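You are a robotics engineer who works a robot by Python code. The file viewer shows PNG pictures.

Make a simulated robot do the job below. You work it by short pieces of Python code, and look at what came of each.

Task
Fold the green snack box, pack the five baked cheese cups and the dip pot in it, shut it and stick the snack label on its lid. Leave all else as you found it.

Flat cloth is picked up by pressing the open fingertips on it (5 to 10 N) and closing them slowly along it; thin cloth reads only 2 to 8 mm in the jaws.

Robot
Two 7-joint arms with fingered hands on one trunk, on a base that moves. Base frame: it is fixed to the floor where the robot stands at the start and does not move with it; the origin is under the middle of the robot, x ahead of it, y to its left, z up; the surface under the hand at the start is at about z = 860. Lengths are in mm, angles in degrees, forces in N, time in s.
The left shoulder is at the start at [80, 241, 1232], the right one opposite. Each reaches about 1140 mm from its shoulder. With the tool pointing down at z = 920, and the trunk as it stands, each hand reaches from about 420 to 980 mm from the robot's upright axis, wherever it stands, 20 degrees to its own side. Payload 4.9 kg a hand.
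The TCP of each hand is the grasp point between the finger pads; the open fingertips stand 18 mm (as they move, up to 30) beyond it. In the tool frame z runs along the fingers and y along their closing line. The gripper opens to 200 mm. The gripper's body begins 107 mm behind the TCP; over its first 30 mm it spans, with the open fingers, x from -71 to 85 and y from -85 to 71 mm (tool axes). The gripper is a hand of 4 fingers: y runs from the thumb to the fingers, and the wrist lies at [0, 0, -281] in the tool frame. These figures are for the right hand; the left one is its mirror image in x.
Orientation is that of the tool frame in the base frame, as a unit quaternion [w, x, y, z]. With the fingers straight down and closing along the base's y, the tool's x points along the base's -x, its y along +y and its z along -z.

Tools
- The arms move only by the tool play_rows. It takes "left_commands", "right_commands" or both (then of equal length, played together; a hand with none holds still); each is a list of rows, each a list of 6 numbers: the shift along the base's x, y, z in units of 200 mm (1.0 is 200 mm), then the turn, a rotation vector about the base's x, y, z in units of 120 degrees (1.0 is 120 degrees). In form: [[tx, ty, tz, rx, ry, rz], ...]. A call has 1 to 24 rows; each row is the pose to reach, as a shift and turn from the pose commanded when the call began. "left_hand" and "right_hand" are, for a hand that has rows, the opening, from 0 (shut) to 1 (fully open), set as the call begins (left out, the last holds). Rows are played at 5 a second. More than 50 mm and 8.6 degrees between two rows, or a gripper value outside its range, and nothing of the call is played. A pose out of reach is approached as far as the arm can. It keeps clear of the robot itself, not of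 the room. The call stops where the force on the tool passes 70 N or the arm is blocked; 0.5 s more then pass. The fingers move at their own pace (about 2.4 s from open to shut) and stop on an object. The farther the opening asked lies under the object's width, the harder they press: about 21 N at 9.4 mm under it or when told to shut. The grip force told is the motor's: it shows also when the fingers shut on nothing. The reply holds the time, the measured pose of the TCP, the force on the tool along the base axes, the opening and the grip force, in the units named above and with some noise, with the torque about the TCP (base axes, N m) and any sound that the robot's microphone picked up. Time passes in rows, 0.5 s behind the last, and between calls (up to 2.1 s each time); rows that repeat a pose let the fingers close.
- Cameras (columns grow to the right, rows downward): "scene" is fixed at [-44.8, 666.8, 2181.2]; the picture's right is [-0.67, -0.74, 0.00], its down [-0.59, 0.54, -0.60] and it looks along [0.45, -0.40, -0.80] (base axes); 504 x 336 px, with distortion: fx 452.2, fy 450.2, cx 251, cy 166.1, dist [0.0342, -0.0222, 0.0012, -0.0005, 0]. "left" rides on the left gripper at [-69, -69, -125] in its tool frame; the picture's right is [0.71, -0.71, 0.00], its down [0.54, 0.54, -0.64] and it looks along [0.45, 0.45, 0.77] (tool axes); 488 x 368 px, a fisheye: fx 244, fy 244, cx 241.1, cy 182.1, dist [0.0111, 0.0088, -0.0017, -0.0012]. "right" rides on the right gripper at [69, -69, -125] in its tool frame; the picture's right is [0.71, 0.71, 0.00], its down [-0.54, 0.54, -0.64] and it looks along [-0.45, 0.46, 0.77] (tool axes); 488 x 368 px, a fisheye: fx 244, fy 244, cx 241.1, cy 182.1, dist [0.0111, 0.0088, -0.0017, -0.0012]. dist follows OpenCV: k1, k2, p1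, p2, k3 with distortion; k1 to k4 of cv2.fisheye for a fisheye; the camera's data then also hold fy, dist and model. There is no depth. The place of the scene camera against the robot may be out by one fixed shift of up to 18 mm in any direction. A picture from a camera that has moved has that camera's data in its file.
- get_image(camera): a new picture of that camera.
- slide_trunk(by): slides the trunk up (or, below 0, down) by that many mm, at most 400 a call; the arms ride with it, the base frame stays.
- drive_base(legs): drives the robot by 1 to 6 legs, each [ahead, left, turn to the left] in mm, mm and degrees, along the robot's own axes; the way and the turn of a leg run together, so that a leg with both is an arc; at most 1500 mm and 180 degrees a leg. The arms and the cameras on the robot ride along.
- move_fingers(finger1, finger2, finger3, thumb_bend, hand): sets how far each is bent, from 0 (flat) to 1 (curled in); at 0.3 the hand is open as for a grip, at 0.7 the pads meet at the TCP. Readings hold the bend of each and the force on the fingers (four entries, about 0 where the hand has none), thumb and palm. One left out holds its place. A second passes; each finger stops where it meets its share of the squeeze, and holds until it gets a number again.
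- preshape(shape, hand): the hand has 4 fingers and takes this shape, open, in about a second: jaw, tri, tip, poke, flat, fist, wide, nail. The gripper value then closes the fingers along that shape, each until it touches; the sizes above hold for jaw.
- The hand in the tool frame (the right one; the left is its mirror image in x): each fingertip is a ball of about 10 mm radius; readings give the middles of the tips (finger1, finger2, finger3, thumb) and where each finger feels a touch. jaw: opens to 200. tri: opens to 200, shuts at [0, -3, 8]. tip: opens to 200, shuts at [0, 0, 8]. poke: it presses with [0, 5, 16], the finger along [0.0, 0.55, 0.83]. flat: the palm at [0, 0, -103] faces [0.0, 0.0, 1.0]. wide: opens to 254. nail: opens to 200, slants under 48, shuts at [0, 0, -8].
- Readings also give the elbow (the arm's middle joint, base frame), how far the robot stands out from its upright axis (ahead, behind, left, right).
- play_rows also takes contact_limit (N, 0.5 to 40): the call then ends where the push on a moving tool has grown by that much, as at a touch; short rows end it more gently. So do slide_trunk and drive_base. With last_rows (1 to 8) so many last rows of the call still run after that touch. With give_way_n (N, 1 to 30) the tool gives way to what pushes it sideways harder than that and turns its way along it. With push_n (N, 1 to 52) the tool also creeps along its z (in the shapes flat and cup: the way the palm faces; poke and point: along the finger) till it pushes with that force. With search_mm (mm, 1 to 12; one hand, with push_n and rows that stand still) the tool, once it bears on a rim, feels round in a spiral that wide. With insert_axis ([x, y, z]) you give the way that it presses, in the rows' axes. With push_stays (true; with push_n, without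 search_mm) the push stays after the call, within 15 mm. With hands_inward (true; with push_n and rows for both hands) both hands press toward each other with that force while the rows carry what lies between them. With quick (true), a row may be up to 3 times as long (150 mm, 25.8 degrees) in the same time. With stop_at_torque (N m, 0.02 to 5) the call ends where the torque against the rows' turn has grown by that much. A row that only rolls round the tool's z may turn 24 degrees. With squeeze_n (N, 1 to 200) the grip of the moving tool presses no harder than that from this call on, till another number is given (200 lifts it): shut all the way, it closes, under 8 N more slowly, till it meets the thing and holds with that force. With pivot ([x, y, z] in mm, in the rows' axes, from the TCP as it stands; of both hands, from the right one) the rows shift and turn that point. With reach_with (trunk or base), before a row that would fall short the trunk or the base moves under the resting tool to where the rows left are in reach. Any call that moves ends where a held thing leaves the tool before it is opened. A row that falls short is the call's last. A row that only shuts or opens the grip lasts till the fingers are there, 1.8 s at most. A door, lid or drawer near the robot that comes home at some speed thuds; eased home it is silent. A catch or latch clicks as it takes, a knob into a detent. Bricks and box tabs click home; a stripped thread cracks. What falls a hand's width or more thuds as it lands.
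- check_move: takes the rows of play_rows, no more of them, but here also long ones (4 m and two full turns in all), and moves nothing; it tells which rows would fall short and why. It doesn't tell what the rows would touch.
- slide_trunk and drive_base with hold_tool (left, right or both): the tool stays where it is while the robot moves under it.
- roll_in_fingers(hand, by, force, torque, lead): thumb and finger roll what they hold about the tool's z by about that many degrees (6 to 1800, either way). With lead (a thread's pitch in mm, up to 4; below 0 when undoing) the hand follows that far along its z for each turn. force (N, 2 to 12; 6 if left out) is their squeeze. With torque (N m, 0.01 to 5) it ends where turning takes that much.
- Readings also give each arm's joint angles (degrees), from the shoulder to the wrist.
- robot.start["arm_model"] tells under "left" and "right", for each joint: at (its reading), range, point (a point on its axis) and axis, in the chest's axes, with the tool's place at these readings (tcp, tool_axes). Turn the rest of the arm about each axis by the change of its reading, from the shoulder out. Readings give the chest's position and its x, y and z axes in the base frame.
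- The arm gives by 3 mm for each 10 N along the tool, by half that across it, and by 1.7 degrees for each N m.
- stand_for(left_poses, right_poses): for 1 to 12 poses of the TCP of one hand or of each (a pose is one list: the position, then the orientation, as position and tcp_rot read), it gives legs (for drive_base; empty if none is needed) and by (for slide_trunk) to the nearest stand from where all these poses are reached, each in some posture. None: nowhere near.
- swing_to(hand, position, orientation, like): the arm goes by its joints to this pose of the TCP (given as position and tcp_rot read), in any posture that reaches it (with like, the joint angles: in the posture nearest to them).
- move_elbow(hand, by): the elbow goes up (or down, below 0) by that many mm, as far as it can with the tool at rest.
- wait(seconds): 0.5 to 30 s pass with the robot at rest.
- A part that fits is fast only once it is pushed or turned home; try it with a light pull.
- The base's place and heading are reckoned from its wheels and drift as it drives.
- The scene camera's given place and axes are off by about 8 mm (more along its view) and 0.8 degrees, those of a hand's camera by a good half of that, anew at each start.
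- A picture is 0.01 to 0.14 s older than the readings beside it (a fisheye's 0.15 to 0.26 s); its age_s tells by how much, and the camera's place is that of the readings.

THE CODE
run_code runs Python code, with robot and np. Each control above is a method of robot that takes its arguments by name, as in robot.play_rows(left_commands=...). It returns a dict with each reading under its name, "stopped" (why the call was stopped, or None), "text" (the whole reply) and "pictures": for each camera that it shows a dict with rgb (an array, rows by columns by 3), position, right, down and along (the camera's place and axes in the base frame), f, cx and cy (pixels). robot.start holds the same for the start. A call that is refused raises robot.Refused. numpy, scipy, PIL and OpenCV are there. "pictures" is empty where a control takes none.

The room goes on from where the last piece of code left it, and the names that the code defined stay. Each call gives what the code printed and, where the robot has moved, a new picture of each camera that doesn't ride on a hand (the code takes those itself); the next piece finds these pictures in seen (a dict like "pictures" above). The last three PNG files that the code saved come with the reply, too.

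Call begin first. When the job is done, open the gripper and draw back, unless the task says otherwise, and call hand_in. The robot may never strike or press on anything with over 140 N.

Request:
begin()

```text
The code runs in /workdir/runs/start0.
time: 0.0
left_position: [677.8, -21.2, 1094.5]
left_tcp_rot: [-0.001, 0.0, 1.0, 0.001]
left_wrist_force: [-0.1, -0.2, 0.3]
left_moment: [0.0, -0.02, 0.03]
left_grip_width: 199.7
left_gripper_force: 0.1
left_shape: jaw
left_bend: [0.3, 0.3, 0.3, 0.3]
left_finger forces: [0.0, 0.1, 0.0, 0.0, 0.1, 0.1]
left_fingertips: [[-110.5, -0.4, 7.7], [-0.4, 109.7, 8.0], [110.6, 0.5, 8.6], [0.1, -110.5, 8.1]]
left_joint angles: [20.3, 99.1, -81.0, 90.9, -80.8, 98.7, -17.9]
left_elbow: [505.4, 354.5, 1311.5]
right_position: [573.4, -514.2, 1130.3]
right_tcp_rot: [0.0, 0.0, 1.0, 0.0]
right_wrist_force: [-0.6, 0.3, 0.5]
right_moment: [0.01, 0.0, -0.01]
right_grip_width: 199.9
right_gripper_force: 0.1
right_shape: jaw
right_bend: [0.3, 0.3, 0.3, 0.3]
right_finger forces: [0.0, 0.0, 0.0, 0.0, 0.0, 0.0]
right_fingertips: [[109.2, 0.2, 7.9], [0.4, 108.3, 8.0], [-109.3, -0.2, 8.4], [0.3, -110.2, 8.1]]
right_joint angles: [75.8, 87.9, -64.2, 105.7, 95.0, -115.3, -59.5]
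right_elbow: [225.5, -667.2, 1234.9]
trunk travel left (down, up): [-250.0, 590.0]
robot x, y, heading: [-3.8, -2.2, -0.2]
stands out: [798.0, 300.0, 427.0, 749.0]
chest position: [5.0, -2.7, 1232.5]
chest axes: [[1.0, 0.0, -0.0046], [0.0, 1.0, 0.0021], [0.0046, -0.0021, 1.0]]
at 0 s; pictures: scene
```

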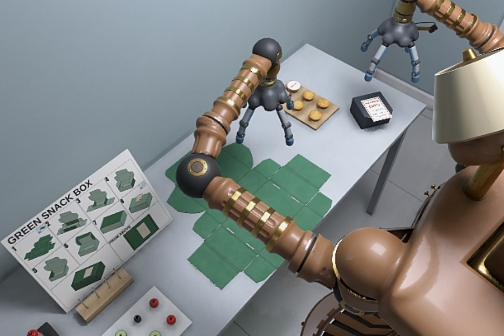

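```python
import numpy as np, cv2
from PIL import Image
print(robot.start.keys())
print(robot.start['arm_model'])
def save(img,name,s=2):
    im=Image.fromarray(img)
    im=im.resize((int(im.width*s),int(im.height*s)),Image.LANCZOS); im.save(name)
r=robot.get_image(camera='left'); print(r.keys()); L=r['pictures']['left']; print({k:v for k,v in L.items() if k!='rgb'})
R=robot.get_image(camera='right')['pictures']['right']
S=robot.get_image(camera='scene')['pictures']['scene']
print({k:v for k,v in S.items() if k!='rgb'})
save(S['rgb'],'s.png',3); save(L['rgb'],'l.png',2.5); save(R['rgb'],'r.png',2.5)
```

```text
dict_keys(['stopped', 'text', 'time', 'left_position', 'left_tcp_rot', 'left_wrist_force', 'left_moment', 'left_grip_width', 'left_gripper_force', 'left_shape', 'left_bend', 'left_finger forces', 'left_fingertips', 'left_joint angles', 'left_elbow', 'right_position', 'right_tcp_rot', 'right_wrist_force', 'right_moment', 'right_grip_width', 'right_gripper_force', 'right_shape', 'right_bend', 'right_finger forces', 'right_fingertips', 'right_joint angles', 'right_elbow', 'trunk travel left (down, up)', 'robot x, y, heading', 'stands out', 'chest position', 'chest axes', 'pictures', 'arm_model'])
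{'left': {'at': [20.26, 99.13, -80.95, 90.86, -80.81, 98.69, -17.95], 'range': [[-107.0, 107.0], [-66.0, 124.0], [-147.0, 147.0], [2.0, 147.0], [-164.0, 164.0], [-115.0, 115.0], [-172.0, 172.0]], 'point': [[73.8, 243.7, 110.3], [74.3, 243.5, 0.0], [198.5, 289.4, 21.8], [501.4, 357.8, 79.1], [580.0, 247.2, 106.6], [665.3, -16.6, 150.4], [665.9, -16.8, 80.4]], 'axis': [[-0.0046, 0.0021, 1.0], [0.3462, -0.9381, 0.0035], [-0.9255, -0.3422, -0.1622], [0.2059, -0.0953, -0.9739], [-0.3039, 0.9398, -0.1562], [0.9511, 0.3087, 0.007], [-0.0083, 0.0028, 1.0]], 'slides': [False, False, False, False, False, False, False], 'tcp': [667.7, -17.4, -130.3], 'tool_axes': [[-1.0, -0.0006, -0.0083], [-0.0005, 1.0, -0.0028], [0.0083, -0.0028, -1.0]]}, 'right': {'at': [75.79, 87.89, -64.19, 105.7, 95.04, -115.27, -59.49], 'range': [[-107.0, 107.0], [-66.0, 124.0], [-147.0, 147.0], [2.0, 147.0], [-164.0, 164.0], [-115.0, 115.0], [-172.0, 172.0]], 'point': [[73.8, -238.2, 111.3], [74.3, -238.4, 1.0], [107.3, -368.4, -3.5], [220.3, -663.1, 4.1], [342.3, -638.6, 64.6], [560.1, -509.2, 185.7], [560.6, -509.5, 115.7]], 'axis': [[0.0046, -0.0021, -1.0], [-0.9694, -0.2454, -0.0039], [0.2454, -0.9688, -0.0337], [-0.418, -0.1371, 0.898], [0.7756, 0.4608, 0.4314], [0.5078, -0.8614, 0.007], [0.0078, -0.0035, -1.0]], 'slides': [False, False, False, False, False, False, False], 'tcp': [562.2, -510.2, -95.0], 'tool_axes': [[-1.0, -0.0001, -0.0078], [-0.0001, 1.0, -0.0035], [0.0078, -0.0035, -1.0]]}}
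dict_keys(['stopped', 'text', 'taken', 'pictures'])
{'position': array([ 745.1,  -91.8, 1220.9]), 'right': array([-7.057e-01, -7.085e-01,  1.000e-04]), 'down': array([-0.5424,  0.5404,  0.6432]), 'along': array([-0.4558,  0.4539, -0.7657]), 'f': 244.0, 'cx': 241.1, 'cy': 182.1, 'fy': 244.0, 'dist': array([ 0.0111,  0.0088, -0.0017, -0.0012]), 'model': 'fisheye', 'age_s': 0.172}
{'position': array([ -44.8,  666.8, 2181.2]), 'right': array([-0.6698, -0.7425,  0.    ]), 'down': array([-0.5938,  0.5356, -0.6004]), 'along': array([ 0.4458, -0.4021, -0.7997]), 'f': 452.2, 'cx': 251.0, 'cy': 166.1, 'fy': 450.2, 'dist': array([ 0.0342, -0.0222,  0.0012, -0.0005,  0.    ]), 'model': 'radial', 'age_s': 0.041}
at 0 s; pictures: s.png, l.png, r.png
```

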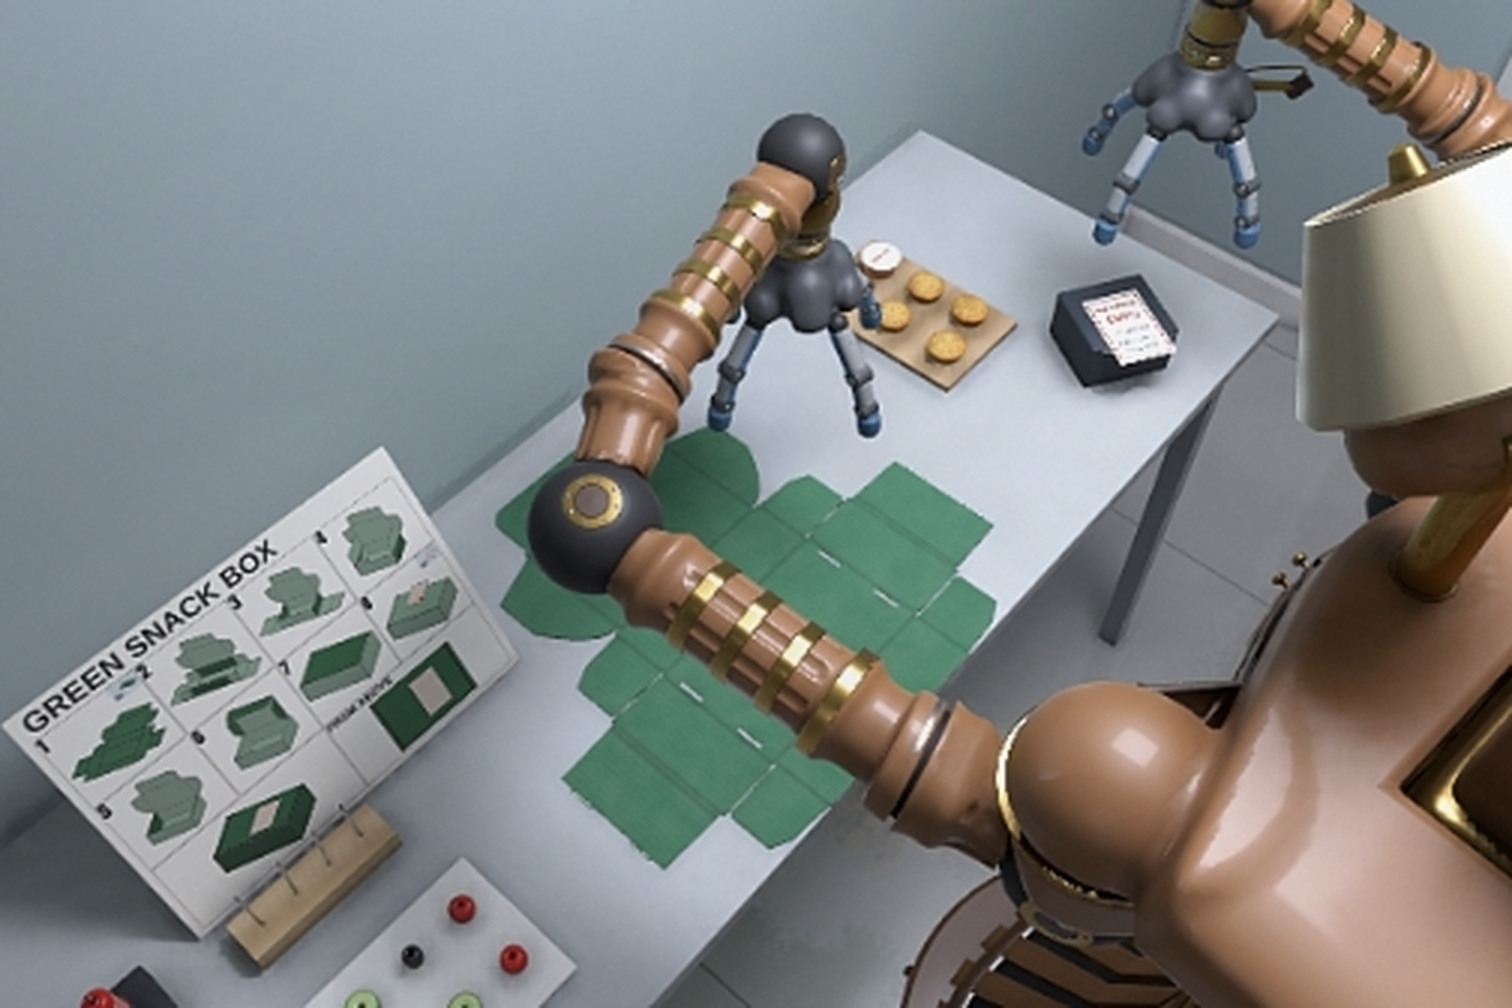

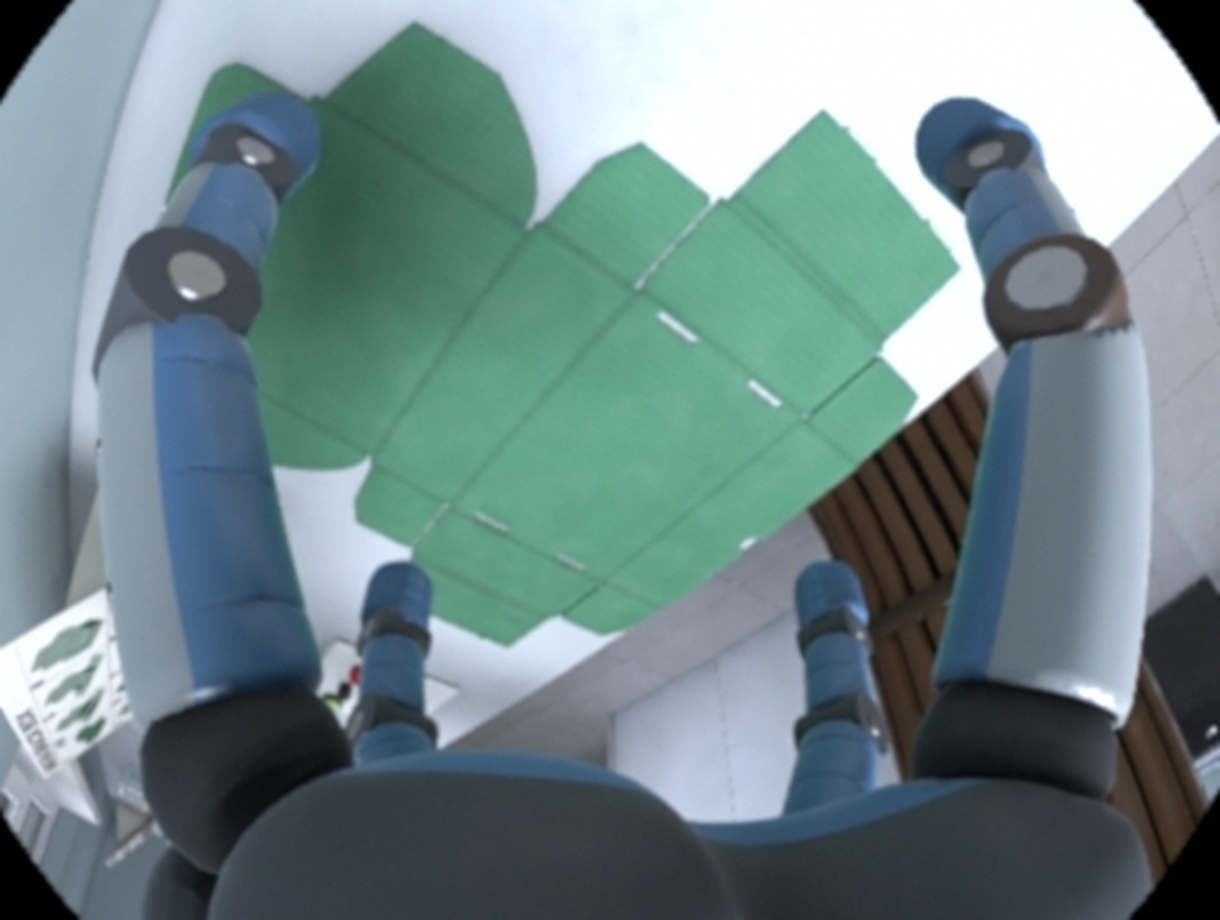

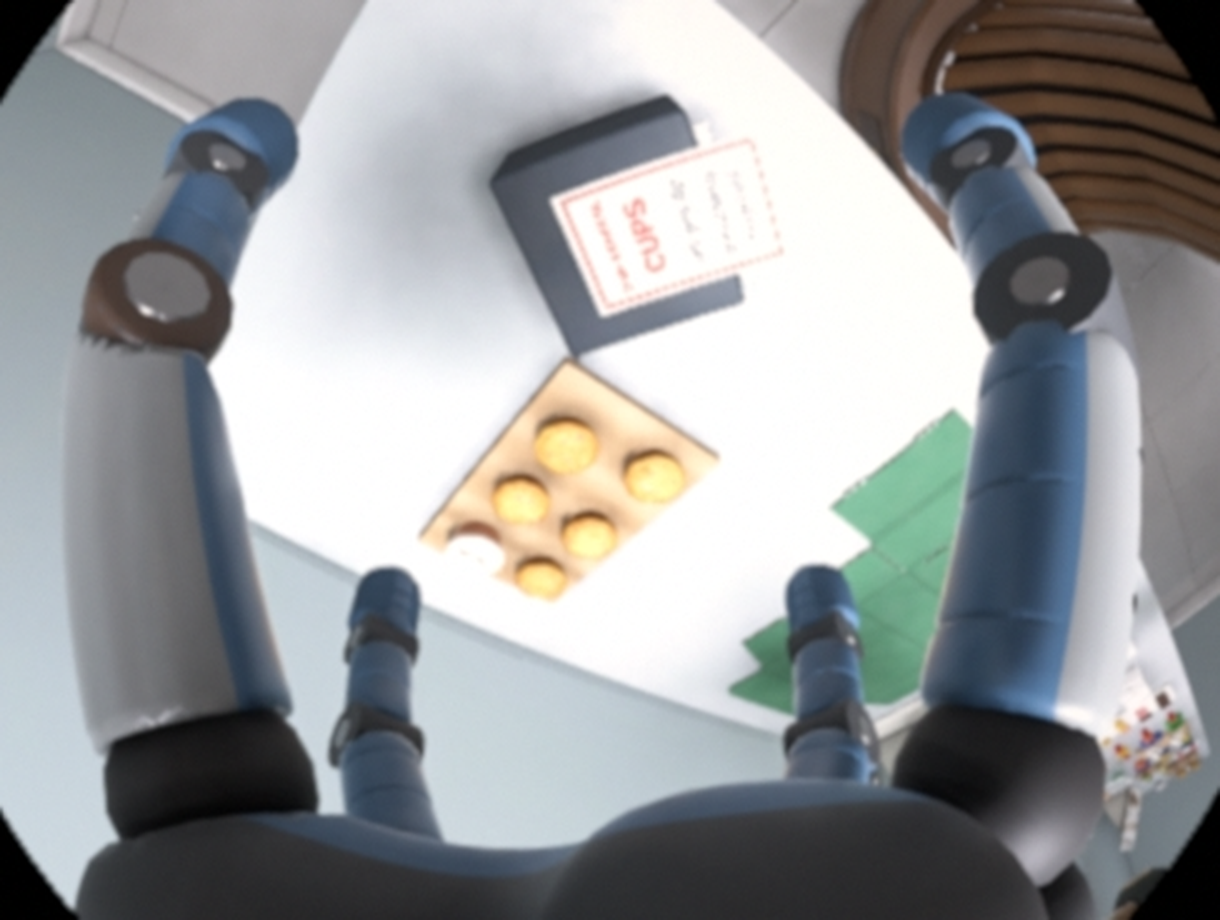

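```python
from scipy.spatial.transform import Rotation as Rot
import time
def proj(c,P):
    P=np.asarray(P,float); d=P-c['position']
    x=d@c['right']; y=d@c['down']; z=d@c['along']
    k=c['dist']
    if c['model']=='fisheye':
        r=np.hypot(x,y); th=np.arctan2(r,z)
        td=th*(1+k[0]*th**2+k[1]*th**4+k[2]*th**6+k[3]*th**8)
        s=td/np.maximum(r,1e-9)
        return np.stack([c['f']*x*s+c['cx'],c['fy']*y*s+c['cy']],-1)
    a=x/z;b=y/z;r2=a*a+b*b
    g=1+k[0]*r2+k[1]*r2**2+k[4]*r2**3
    a2=a*g+2*k[2]*a*b+k[3]*(r2+2*a*a); b2=b*g+k[2]*(r2+2*b*b)+2*k[3]*a*b
    return np.stack([c['f']*a2+c['cx'],c['fy']*b2+c['cy']],-1)
def ray(c,u,v):
    K=np.array([[c['f'],0,c['cx']],[0,c['fy'],c['cy']],[0,0,1.]])
    if c['model']=='fisheye':
        a=(u-c['cx'])/c['f'];b=(v-c['cy'])/c['fy'];td=np.hypot(a,b);k=c['dist'];th=td
        for i in range(20): th=td/(1+k[0]*th**2+k[1]*th**4+k[2]*th**6+k[3]*th**8)
        d=np.array([a/max(td,1e-9)*np.sin(th),b/max(td,1e-9)*np.sin(th),np.cos(th)])
    else:
        p=cv2.undistortPoints(np.array([[[u,v]]],float),K,np.array(c['dist']))[0,0]; d=np.array([p[0],p[1],1])
    w=d[0]*c['right']+d[1]*c['down']+d[2]*c['along']
    return w/np.linalg.norm(w)
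def hit(c,u,v,z):
    d=ray(c,u,v); return c['position']+d*(z-c['position'][2])/d[2]
def tri(obs):
    A=np.zeros((3,3));b=np.zeros(3)
    for c,u,v in obs:
        d=ray(c,u,v);M=np.eye(3)-np.outer(d,d);A+=M;b+=M@c['position']
    p=np.linalg.solve(A,b)
    return p,[np.round(proj(c,p)-[u,v],1) for c,u,v in obs]
def ortho(c,x0,x1,y0,y1,z,s=2,grid=50,name=None):
    # picture: up=+x, left=+y
    xs=np.arange(x1,x0,-1/s); ys=np.arange(y1,y0,-1/s)
    X,Y=np.meshgrid(xs,ys,indexing='ij')
    P=np.stack([X,Y,np.full_like(X,z)],-1)
    uv=proj(c,P).astype(np.float32)
    im=cv2.remap(c['rgb'],uv[...,0],uv[...,1],cv2.INTER_CUBIC)
    im=np.ascontiguousarray(im)
    if grid:
        ov=im.copy()
        for x in np.arange(np.ceil(x0/grid)*grid,x1,grid):
            r=int(round((x1-x)*s)); cv2.line(ov,(0,r),(im.shape[1],r),(255,0,0),1); cv2.putText(im,str(int(x)),(2,r-2),0,0.45,(255,0,0),1); cv2.putText(ov,str(int(x)),(2,r-2),0,0.45,(255,0,0),1)
        for y in np.arange(np.ceil(y0/grid)*grid,y1,grid):
            q=int(round((y1-y)*s)); cv2.line(ov,(q,0),(q,im.shape[0]),(255,0,0),1); cv2.putText(im,str(int(y)),(q+2,12),0,0.45,(255,0,0),1); cv2.putText(ov,str(int(y)),(q+2,12),0,0.45,(255,0,0),1)
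        im=cv2.addWeighted(im,0.7,ov,0.3,0)
    if name: Image.fromarray(im).save(name)
    return im
def persp(c,target,fov=50,W=1200,H=900,up=(0,0,1),name=None):
    a=np.asarray(target,float)-c['position'];a/=np.linalg.norm(a)
    r=np.cross(a,up);r/=np.linalg.norm(r);d=np.cross(a,r)
    f=W/2/np.tan(np.radians(fov/2))
    U,V=np.meshgrid(np.arange(W)-W/2,np.arange(H)-H/2)
    P=c['position']+(a*f+U[...,None]*r+V[...,None]*d)
    uv=proj(c,P).astype(np.float32)
    im=cv2.remap(c['rgb'],uv[...,0],uv[...,1],cv2.INTER_CUBIC)
    if name: Image.fromarray(im).save(name)
    return im
def cam(n): return robot.get_image(camera=n)['pictures'][n]
ortho(L,380,950,-300,400,860,2,name='a.png')
ortho(S,300,1000,-750,800,860,1,name='b.png')
ortho(R,380,950,-750,-50,860,2,name='c.png')
```

```text
at 0 s; pictures: a.png, b.png, c.png
```

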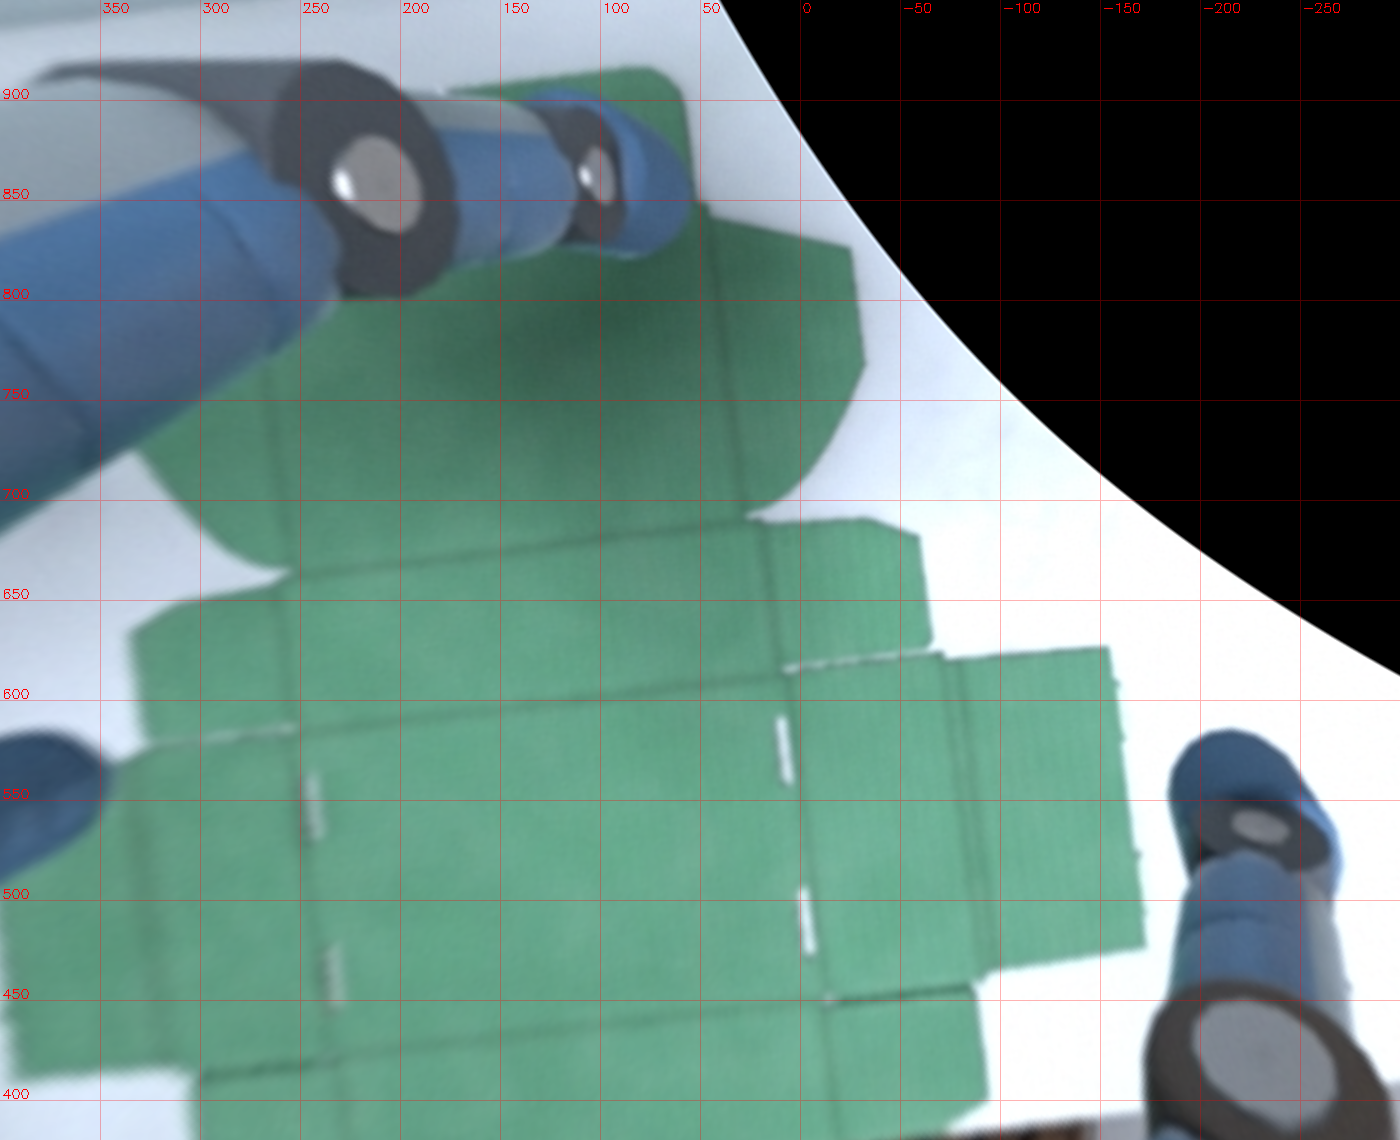

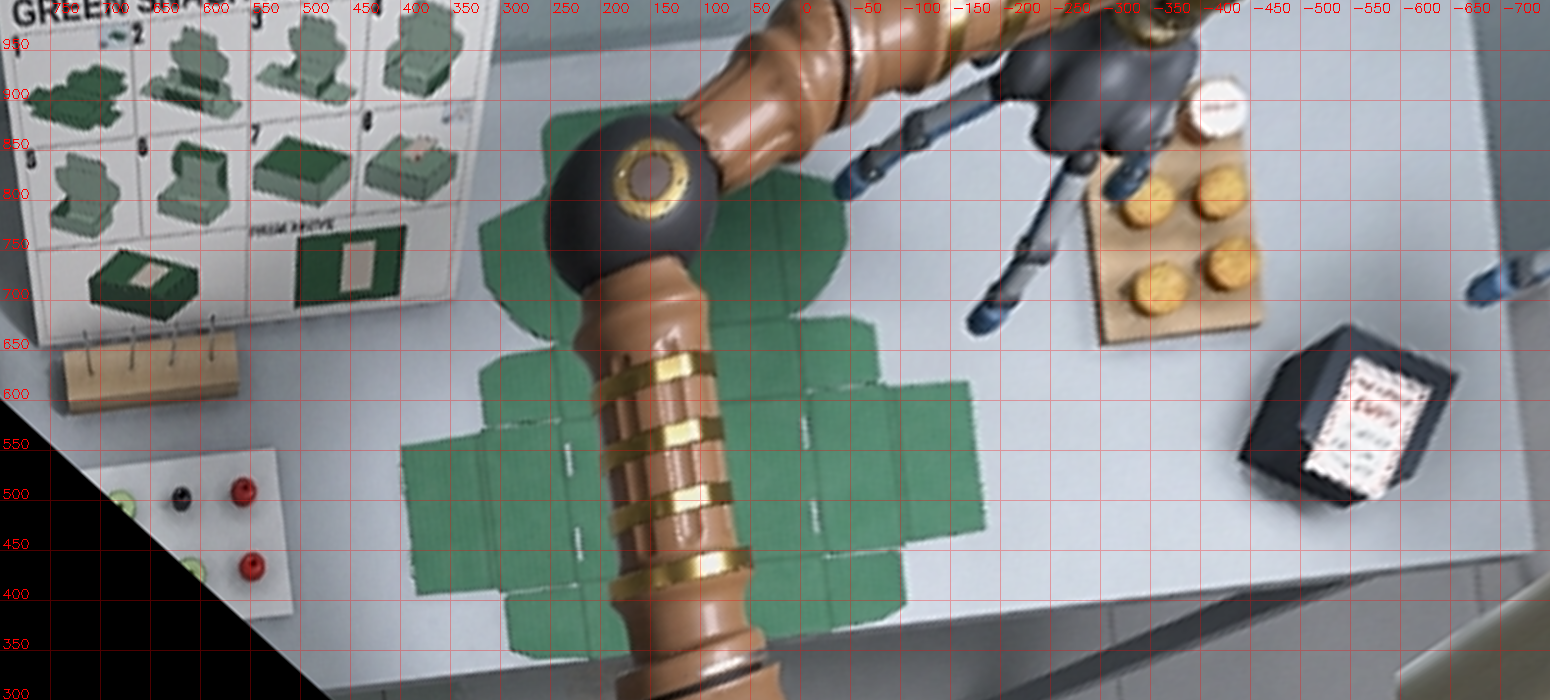

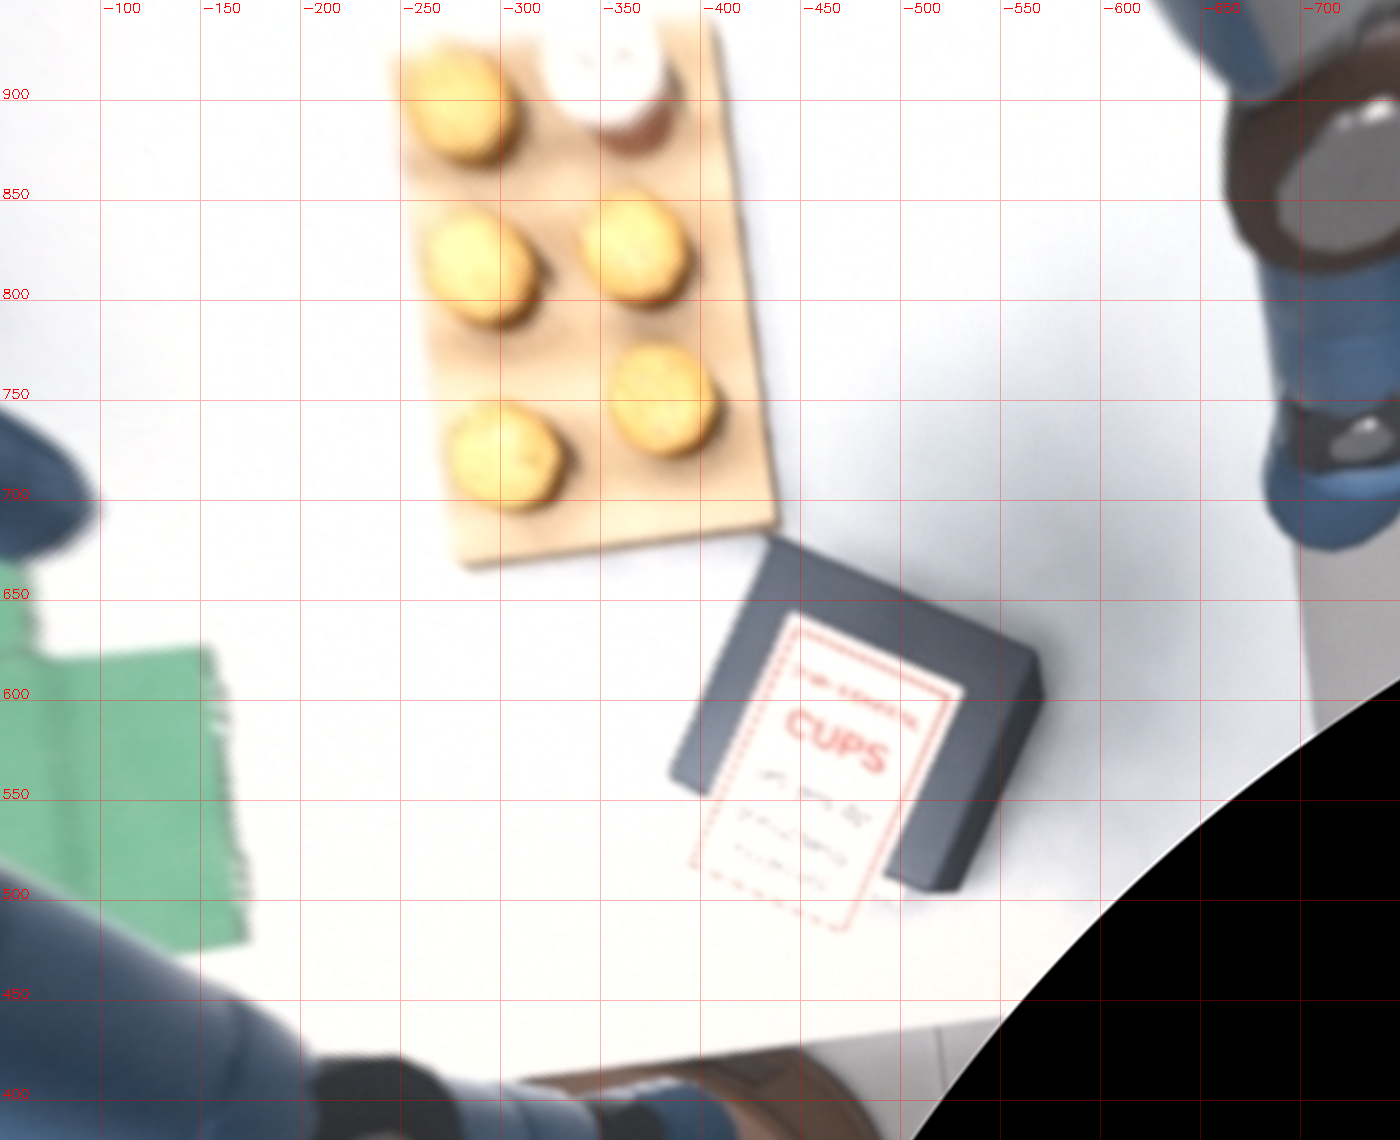

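```python
def Q2R(q): return Rot.from_quat([q[1],q[2],q[3],q[0]])
def R2Q(R): q=R.as_quat(); return [float(q[3]),float(q[0]),float(q[1]),float(q[2])]
ST={'last':robot.start}
CMD={}
def upd(r):
    ST['last']=r; return r
def pose(h,r=None):
    r=r or ST['last']; return np.array(r[h+'_position'],float),Q2R(r[h+'_tcp_rot'])
def sync(h=None):
    for k in (['left','right'] if h is None else [h]): CMD[k]=pose(k)
sync()
def brief(r,hs=('left','right')):
    print('t',r['time'],'stopped:',r['stopped'])
    for h in hs:
        p,R=pose(h,r)
        print(' ',h,np.round(p,1),'z',np.round(R.as_matrix()[:,2],2),'y',np.round(R.as_matrix()[:,1],2),'F',r[h+'_wrist_force'],'w',r[h+'_grip_width'],'gf',r[h+'_gripper_force'],'ff',r[h+'_finger forces'])
    for l in r['text'].split('\n'):
        if any(w in l.lower() for w in ['sound','click','thud','heard','short','microphone']): print('  >>',l)
def interp(p0,R0,p1,R1,step=40,ang=7.5,nmin=1):
    rv=(R1*R0.inv()).as_rotvec()
    n=max(nmin,int(np.ceil(np.linalg.norm(p1-p0)/step)),int(np.ceil(np.degrees(np.linalg.norm(rv))/ang)))
    return [(p0+(p1-p0)*i/n,Rot.from_rotvec(rv*i/n)*R0) for i in range(1,n+1)]
def rows_of(h,poses):
    p0,R0=CMD[h]
    return [list(map(float,list((p-p0)/200)+list(np.degrees((R*R0.inv()).as_rotvec())/120))) for p,R in poses]
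def play(left=None,right=None,lh=None,rh=None,verbose=True,**kw):
    P={}
    if left: P['left']=list(left)
    if right: P['right']=list(right)
    n=max(len(v) for v in P.values())
    for h in P: P[h]+= [P[h][-1]]*(n-len(P[h]))
    i=0
    while i<n:
        m=min(24,n-i)
        # keep rotation < 115 deg per call
        while m>1 and any(np.degrees((P[h][j][1]*CMD[h][1].inv()).magnitude())>115 or np.abs(P[h][j][0]-CMD[h][0]).max()>1e9 for h in P for j in range(i,i+m)): m-=1
        a=dict(kw)
        for h in P: a[h+'_commands']=rows_of(h,P[h][i:i+m])
        if lh is not None and i==0: a['left_hand']=lh
        if rh is not None and i==0: a['right_hand']=rh
        r=upd(robot.play_rows(**a))
        ST.setdefault('log',[]).append(r['text'])
        if r['stopped'] or 'push_n' in kw or 'give_way_n' in kw:
            for h in P: sync(h)
            if r['stopped']: break
        else:
            for h in P:
                CMD[h]=P[h][i+m-1]
                e=np.linalg.norm(pose(h)[0]-CMD[h][0])
                if e>6: print('!! off by',round(e,1),h)
        i+=m
    if verbose: brief(r,list(P))
    return r
def path(h,*wps,step=40,ang=7.5,nmin=1):
    p,R=CMD[h]; out=[]
    for w in wps:
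        if isinstance(w,tuple) and len(w)==2: p1,R1=np.array(w[0],float),w[1]
        else: p1,R1=np.array(w,float),R
        out+=interp(p,R,p1,R1,step,ang,nmin); p,R=p1,R1
    return out
def go(h,*wps,step=40,ang=7.5,g=None,nmin=1,**kw):
    return play(**{h:path(h,*wps,step=step,ang=ang,nmin=nmin),('lh' if h=='left' else 'rh'):g},**kw)
def check(h,*wps):
    ps=path(h,*wps,step=100,ang=20)
    r=robot.check_move(**{h+'_commands':rows_of(h,ps[:24])}); print(r['text']); return r
def Rzy(z,y):
    z=np.array(z,float);z/=np.linalg.norm(z);y=np.array(y,float);y-=z*(y@z);y/=np.linalg.norm(y)
    return Rot.from_matrix(np.stack([np.cross(y,z),y,z],1))
RD=Rzy([0,0,-1],[0,1,0])
def Rz(a): return Rot.from_euler('z',a,degrees=True)
for (u,v) in [(200/3,938/3),(520/3,662/3)]: print(hit(S,u,v,860))
for z in (1100,1150,1200):
  print([np.round(hit(S,u,v,z)) for (u,v) in [(2/3,722/3),(383/3,448/3)]])
```

```text
[653.42506467 760.63115817 860.        ]
[695.54764345 348.62490263 860.        ]
[array([ 817.,  778., 1100.]), array([ 859.,  361., 1100.])]
[array([ 777.,  773., 1150.]), array([ 818.,  375., 1150.])]
[array([ 737.,  768., 1200.]), array([ 776.,  389., 1200.])]
at 0 s; pictures: none, as the robot has not moved
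```

```python
def campose(h,pos,along,down):
    sx=-1 if h=='left' else 1
    if h=='left': Ct=np.array([[0.7071,-0.7071,0],[0.5417,0.5417,-0.6428],[0.4545,0.4545,0.766]]).T
    else: Ct=np.array([[0.7071,0.7071,0],[-0.5417,0.5417,-0.6428],[-0.4545,0.4545,0.766]]).T
    a=np.array(along,float);a/=np.linalg.norm(a);d=np.array(down,float);d-=a*(a@d);d/=np.linalg.norm(d)
    Cb=np.stack([np.cross(d,a),d,a],1)
    R=Rot.from_matrix(Cb@Ct.T)
    return (np.array(pos,float)-R.apply([69*sx,-69,-125]),R)
T=campose('left',(470,535,1160),(0.96,0.1,-0.3),(0,0,1)); print(T[0],T[1].as_matrix().round(2))
mid=(np.array([620,250,1180.]),Rz(-70)*RD)
check('left',mid,T)
```

```text
[ 618.87085995  550.50738124 1107.61690936] [[ 0.52  0.66  0.54]
 [ 0.76 -0.64  0.06]
 [ 0.38  0.38 -0.84]]
left hand would fall short: row 8 (row 8: joint 7 at its end (1 is at the shoulder); short by 49.0 mm and 11.0 degrees; another posture of the arm reaches the last pose; with reach_with the robot looks for a place from which the rows are in reach)
left fingertips at the last pose, as now bent (base frame): [[565.0, 467.0, 1061.0], [695.0, 481.0, 1144.0], [679.0, 636.0, 1144.0], [549.0, 622.0, 1061.0]]
at 0 s; pictures: scene
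```

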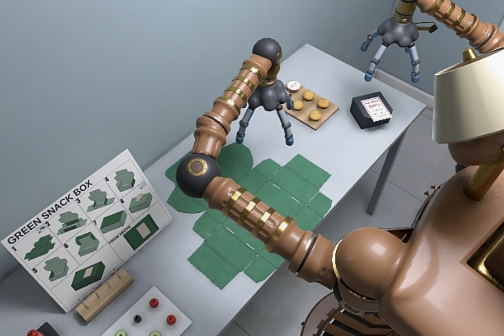

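```python
T=campose('left',(500,430,1170),(0.83,0.46,-0.3),(0,0,1)); print(T[0],T[1].as_matrix().round(2))
mid=(np.array([620,250,1180.]),Rz(-60)*RD)
r=check('left',mid,T)
if 'fall short' not in r['text']:
    go('left',mid,T)
    c=cam('left'); B1=c
    save(c['rgb'],'l.png',2.5)
    persp(c,(745,565,990),fov=75,name='a.png')
    print(ST['last']['text'])
```

```text
[ 630.6914641   502.43141384 1116.89226515] [[ 0.18  0.86  0.47]
 [ 0.91 -0.33  0.26]
 [ 0.38  0.38 -0.84]]
every row is in reach
left fingertips at the last pose, as now bent (base frame): [[613.0, 405.0, 1070.0], [728.0, 469.0, 1153.0], [653.0, 605.0, 1153.0], [538.0, 541.0, 1070.0]]
t 4.5 stopped: None
  left [ 630.7  502.1 1121. ] z [ 0.47  0.26 -0.84] y [ 0.87 -0.33  0.38] F [-0.3, 0.1, -0.4] w 199.7 gf 0.1 ff [0.0, 0.1, 0.1, 0.0, 0.1, 0.1]
time: 4.5
left_position: [630.7, 502.1, 1121.0]
left_tcp_rot: [0.039, 0.767, 0.579, 0.276]
left_wrist_force: [-0.3, 0.1, -0.4]
left_moment: [-0.05, 0.0, 0.01]
left_grip_width: 199.7
left_gripper_force: 0.1
left_shape: jaw
left_bend: [0.3, 0.3, 0.3, 0.3]
left_finger forces: [0.0, 0.1, 0.1, 0.0, 0.1, 0.1]
left_fingertips: [[-110.5, -0.4, 7.7], [-0.4, 109.7, 8.0], [110.6, 0.5, 8.6], [0.1, -110.5, 8.1]]
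left_joint angles: [84.5, 99.9, -77.6, 124.8, -105.4, 83.5, -153.4]
left_elbow: [162.6, 675.8, 1318.7]
right_position: [571.6, -514.1, 1130.5]
right_tcp_rot: [0.0, 0.0, 1.0, 0.0]
right_wrist_force: [0.3, 0.0, -0.3]
right_moment: [0.0, 0.0, -0.01]
right_grip_width: 199.9
right_gripper_force: 0.0
right_shape: jaw
right_bend: [0.3, 0.3, 0.3, 0.3]
right_finger forces: [0.0, 0.1, 0.0, 0.0, 0.1, 0.0]
right_fingertips: [[109.2, 0.2, 7.9], [0.4, 108.3, 8.0], [-109.3, -0.2, 8.4], [0.3, -110.2, 8.1]]
right_joint angles: [75.7, 87.8, -64.3, 105.4, 95.0, -115.3, -59.7]
right_elbow: [225.6, -664.4, 1232.4]
left joints allow a turn about the tool's z of: [20.0, -340.0]
trunk travel left (down, up): [-250.0, 590.0]
robot x, y, heading: [-3.8, -2.2, -0.2]
stands out: [744.0, 300.0, 759.0, 746.0]
chest position: [3.9, -0.4, 1231.3]
chest axes: [[1.0, 0.0001, -0.0032], [-0.0001, 1.0, 0.0001], [0.0032, -0.0001, 1.0]]
at 4 s; pictures: scene, l.png, a.png
```

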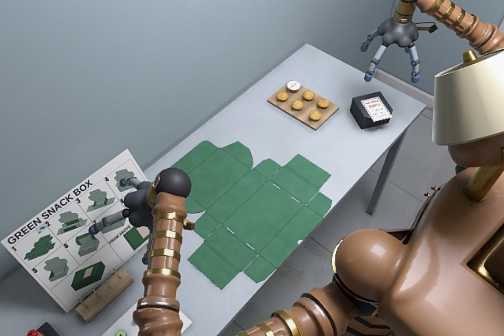

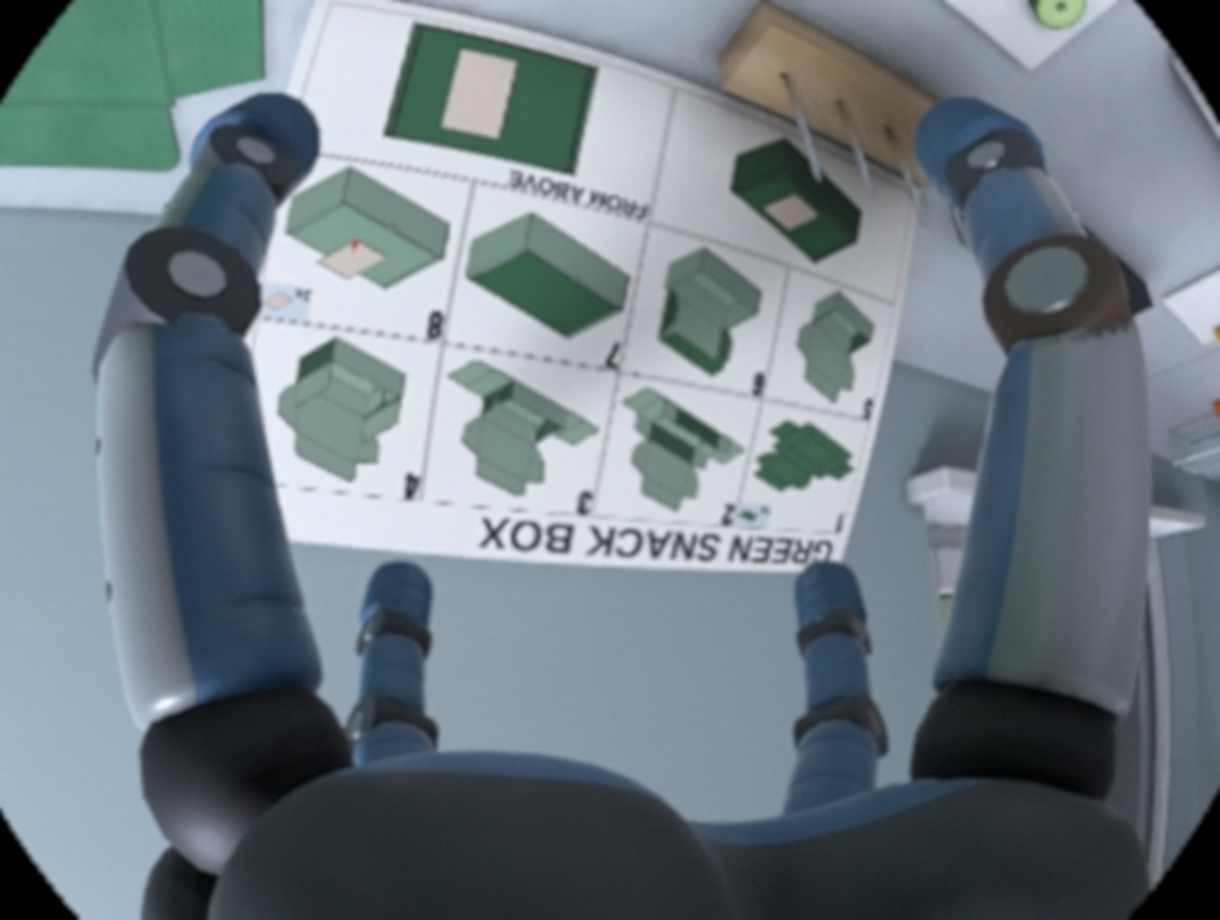

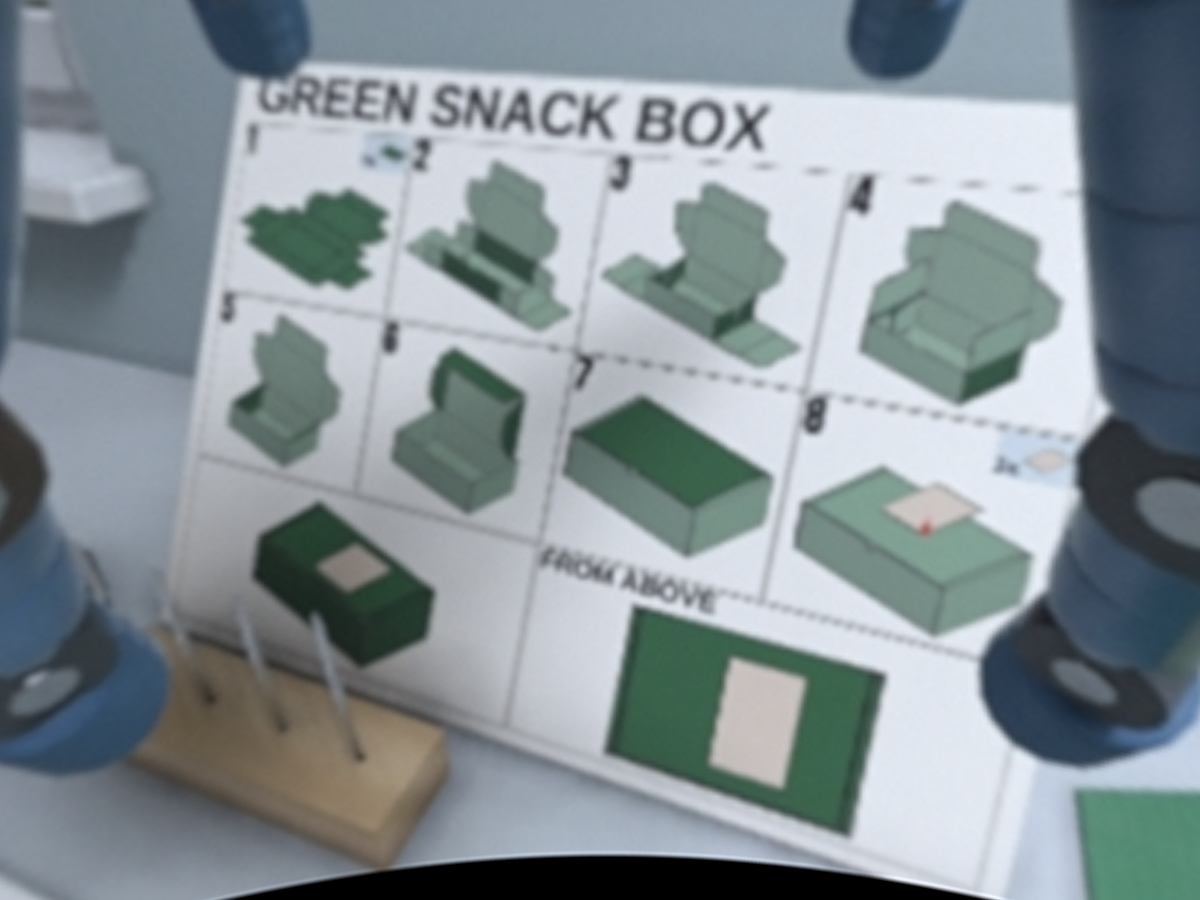

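```python
def avgcam(n,k=4):
    cs=[cam(n) for i in range(k)]
    c=dict(cs[-1]); c['rgb']=np.mean([x['rgb'].astype(float) for x in cs],0).round().astype(np.uint8); return c
B1=avgcam('left')
im=persp(B1,(745,565,990),fov=75)
src=np.float32([[636,604],[886,674],[851,836],[606,751]])
dst=np.float32([[100,100],[860,100],[860,600],[100,600]])
H=cv2.getPerspectiveTransform(src,dst)
Image.fromarray(cv2.warpPerspective(im,H,(960,700))).save('a.png')
S=avgcam('scene'); S0=S
ortho(S,300,1000,-300,450,860,1.6,name='b.png')
persp(B1,(760,560,1040),fov=55,W=1400,H=900,name='c.png')
```

```text
at 4 s; pictures: a.png, b.png, c.png
```

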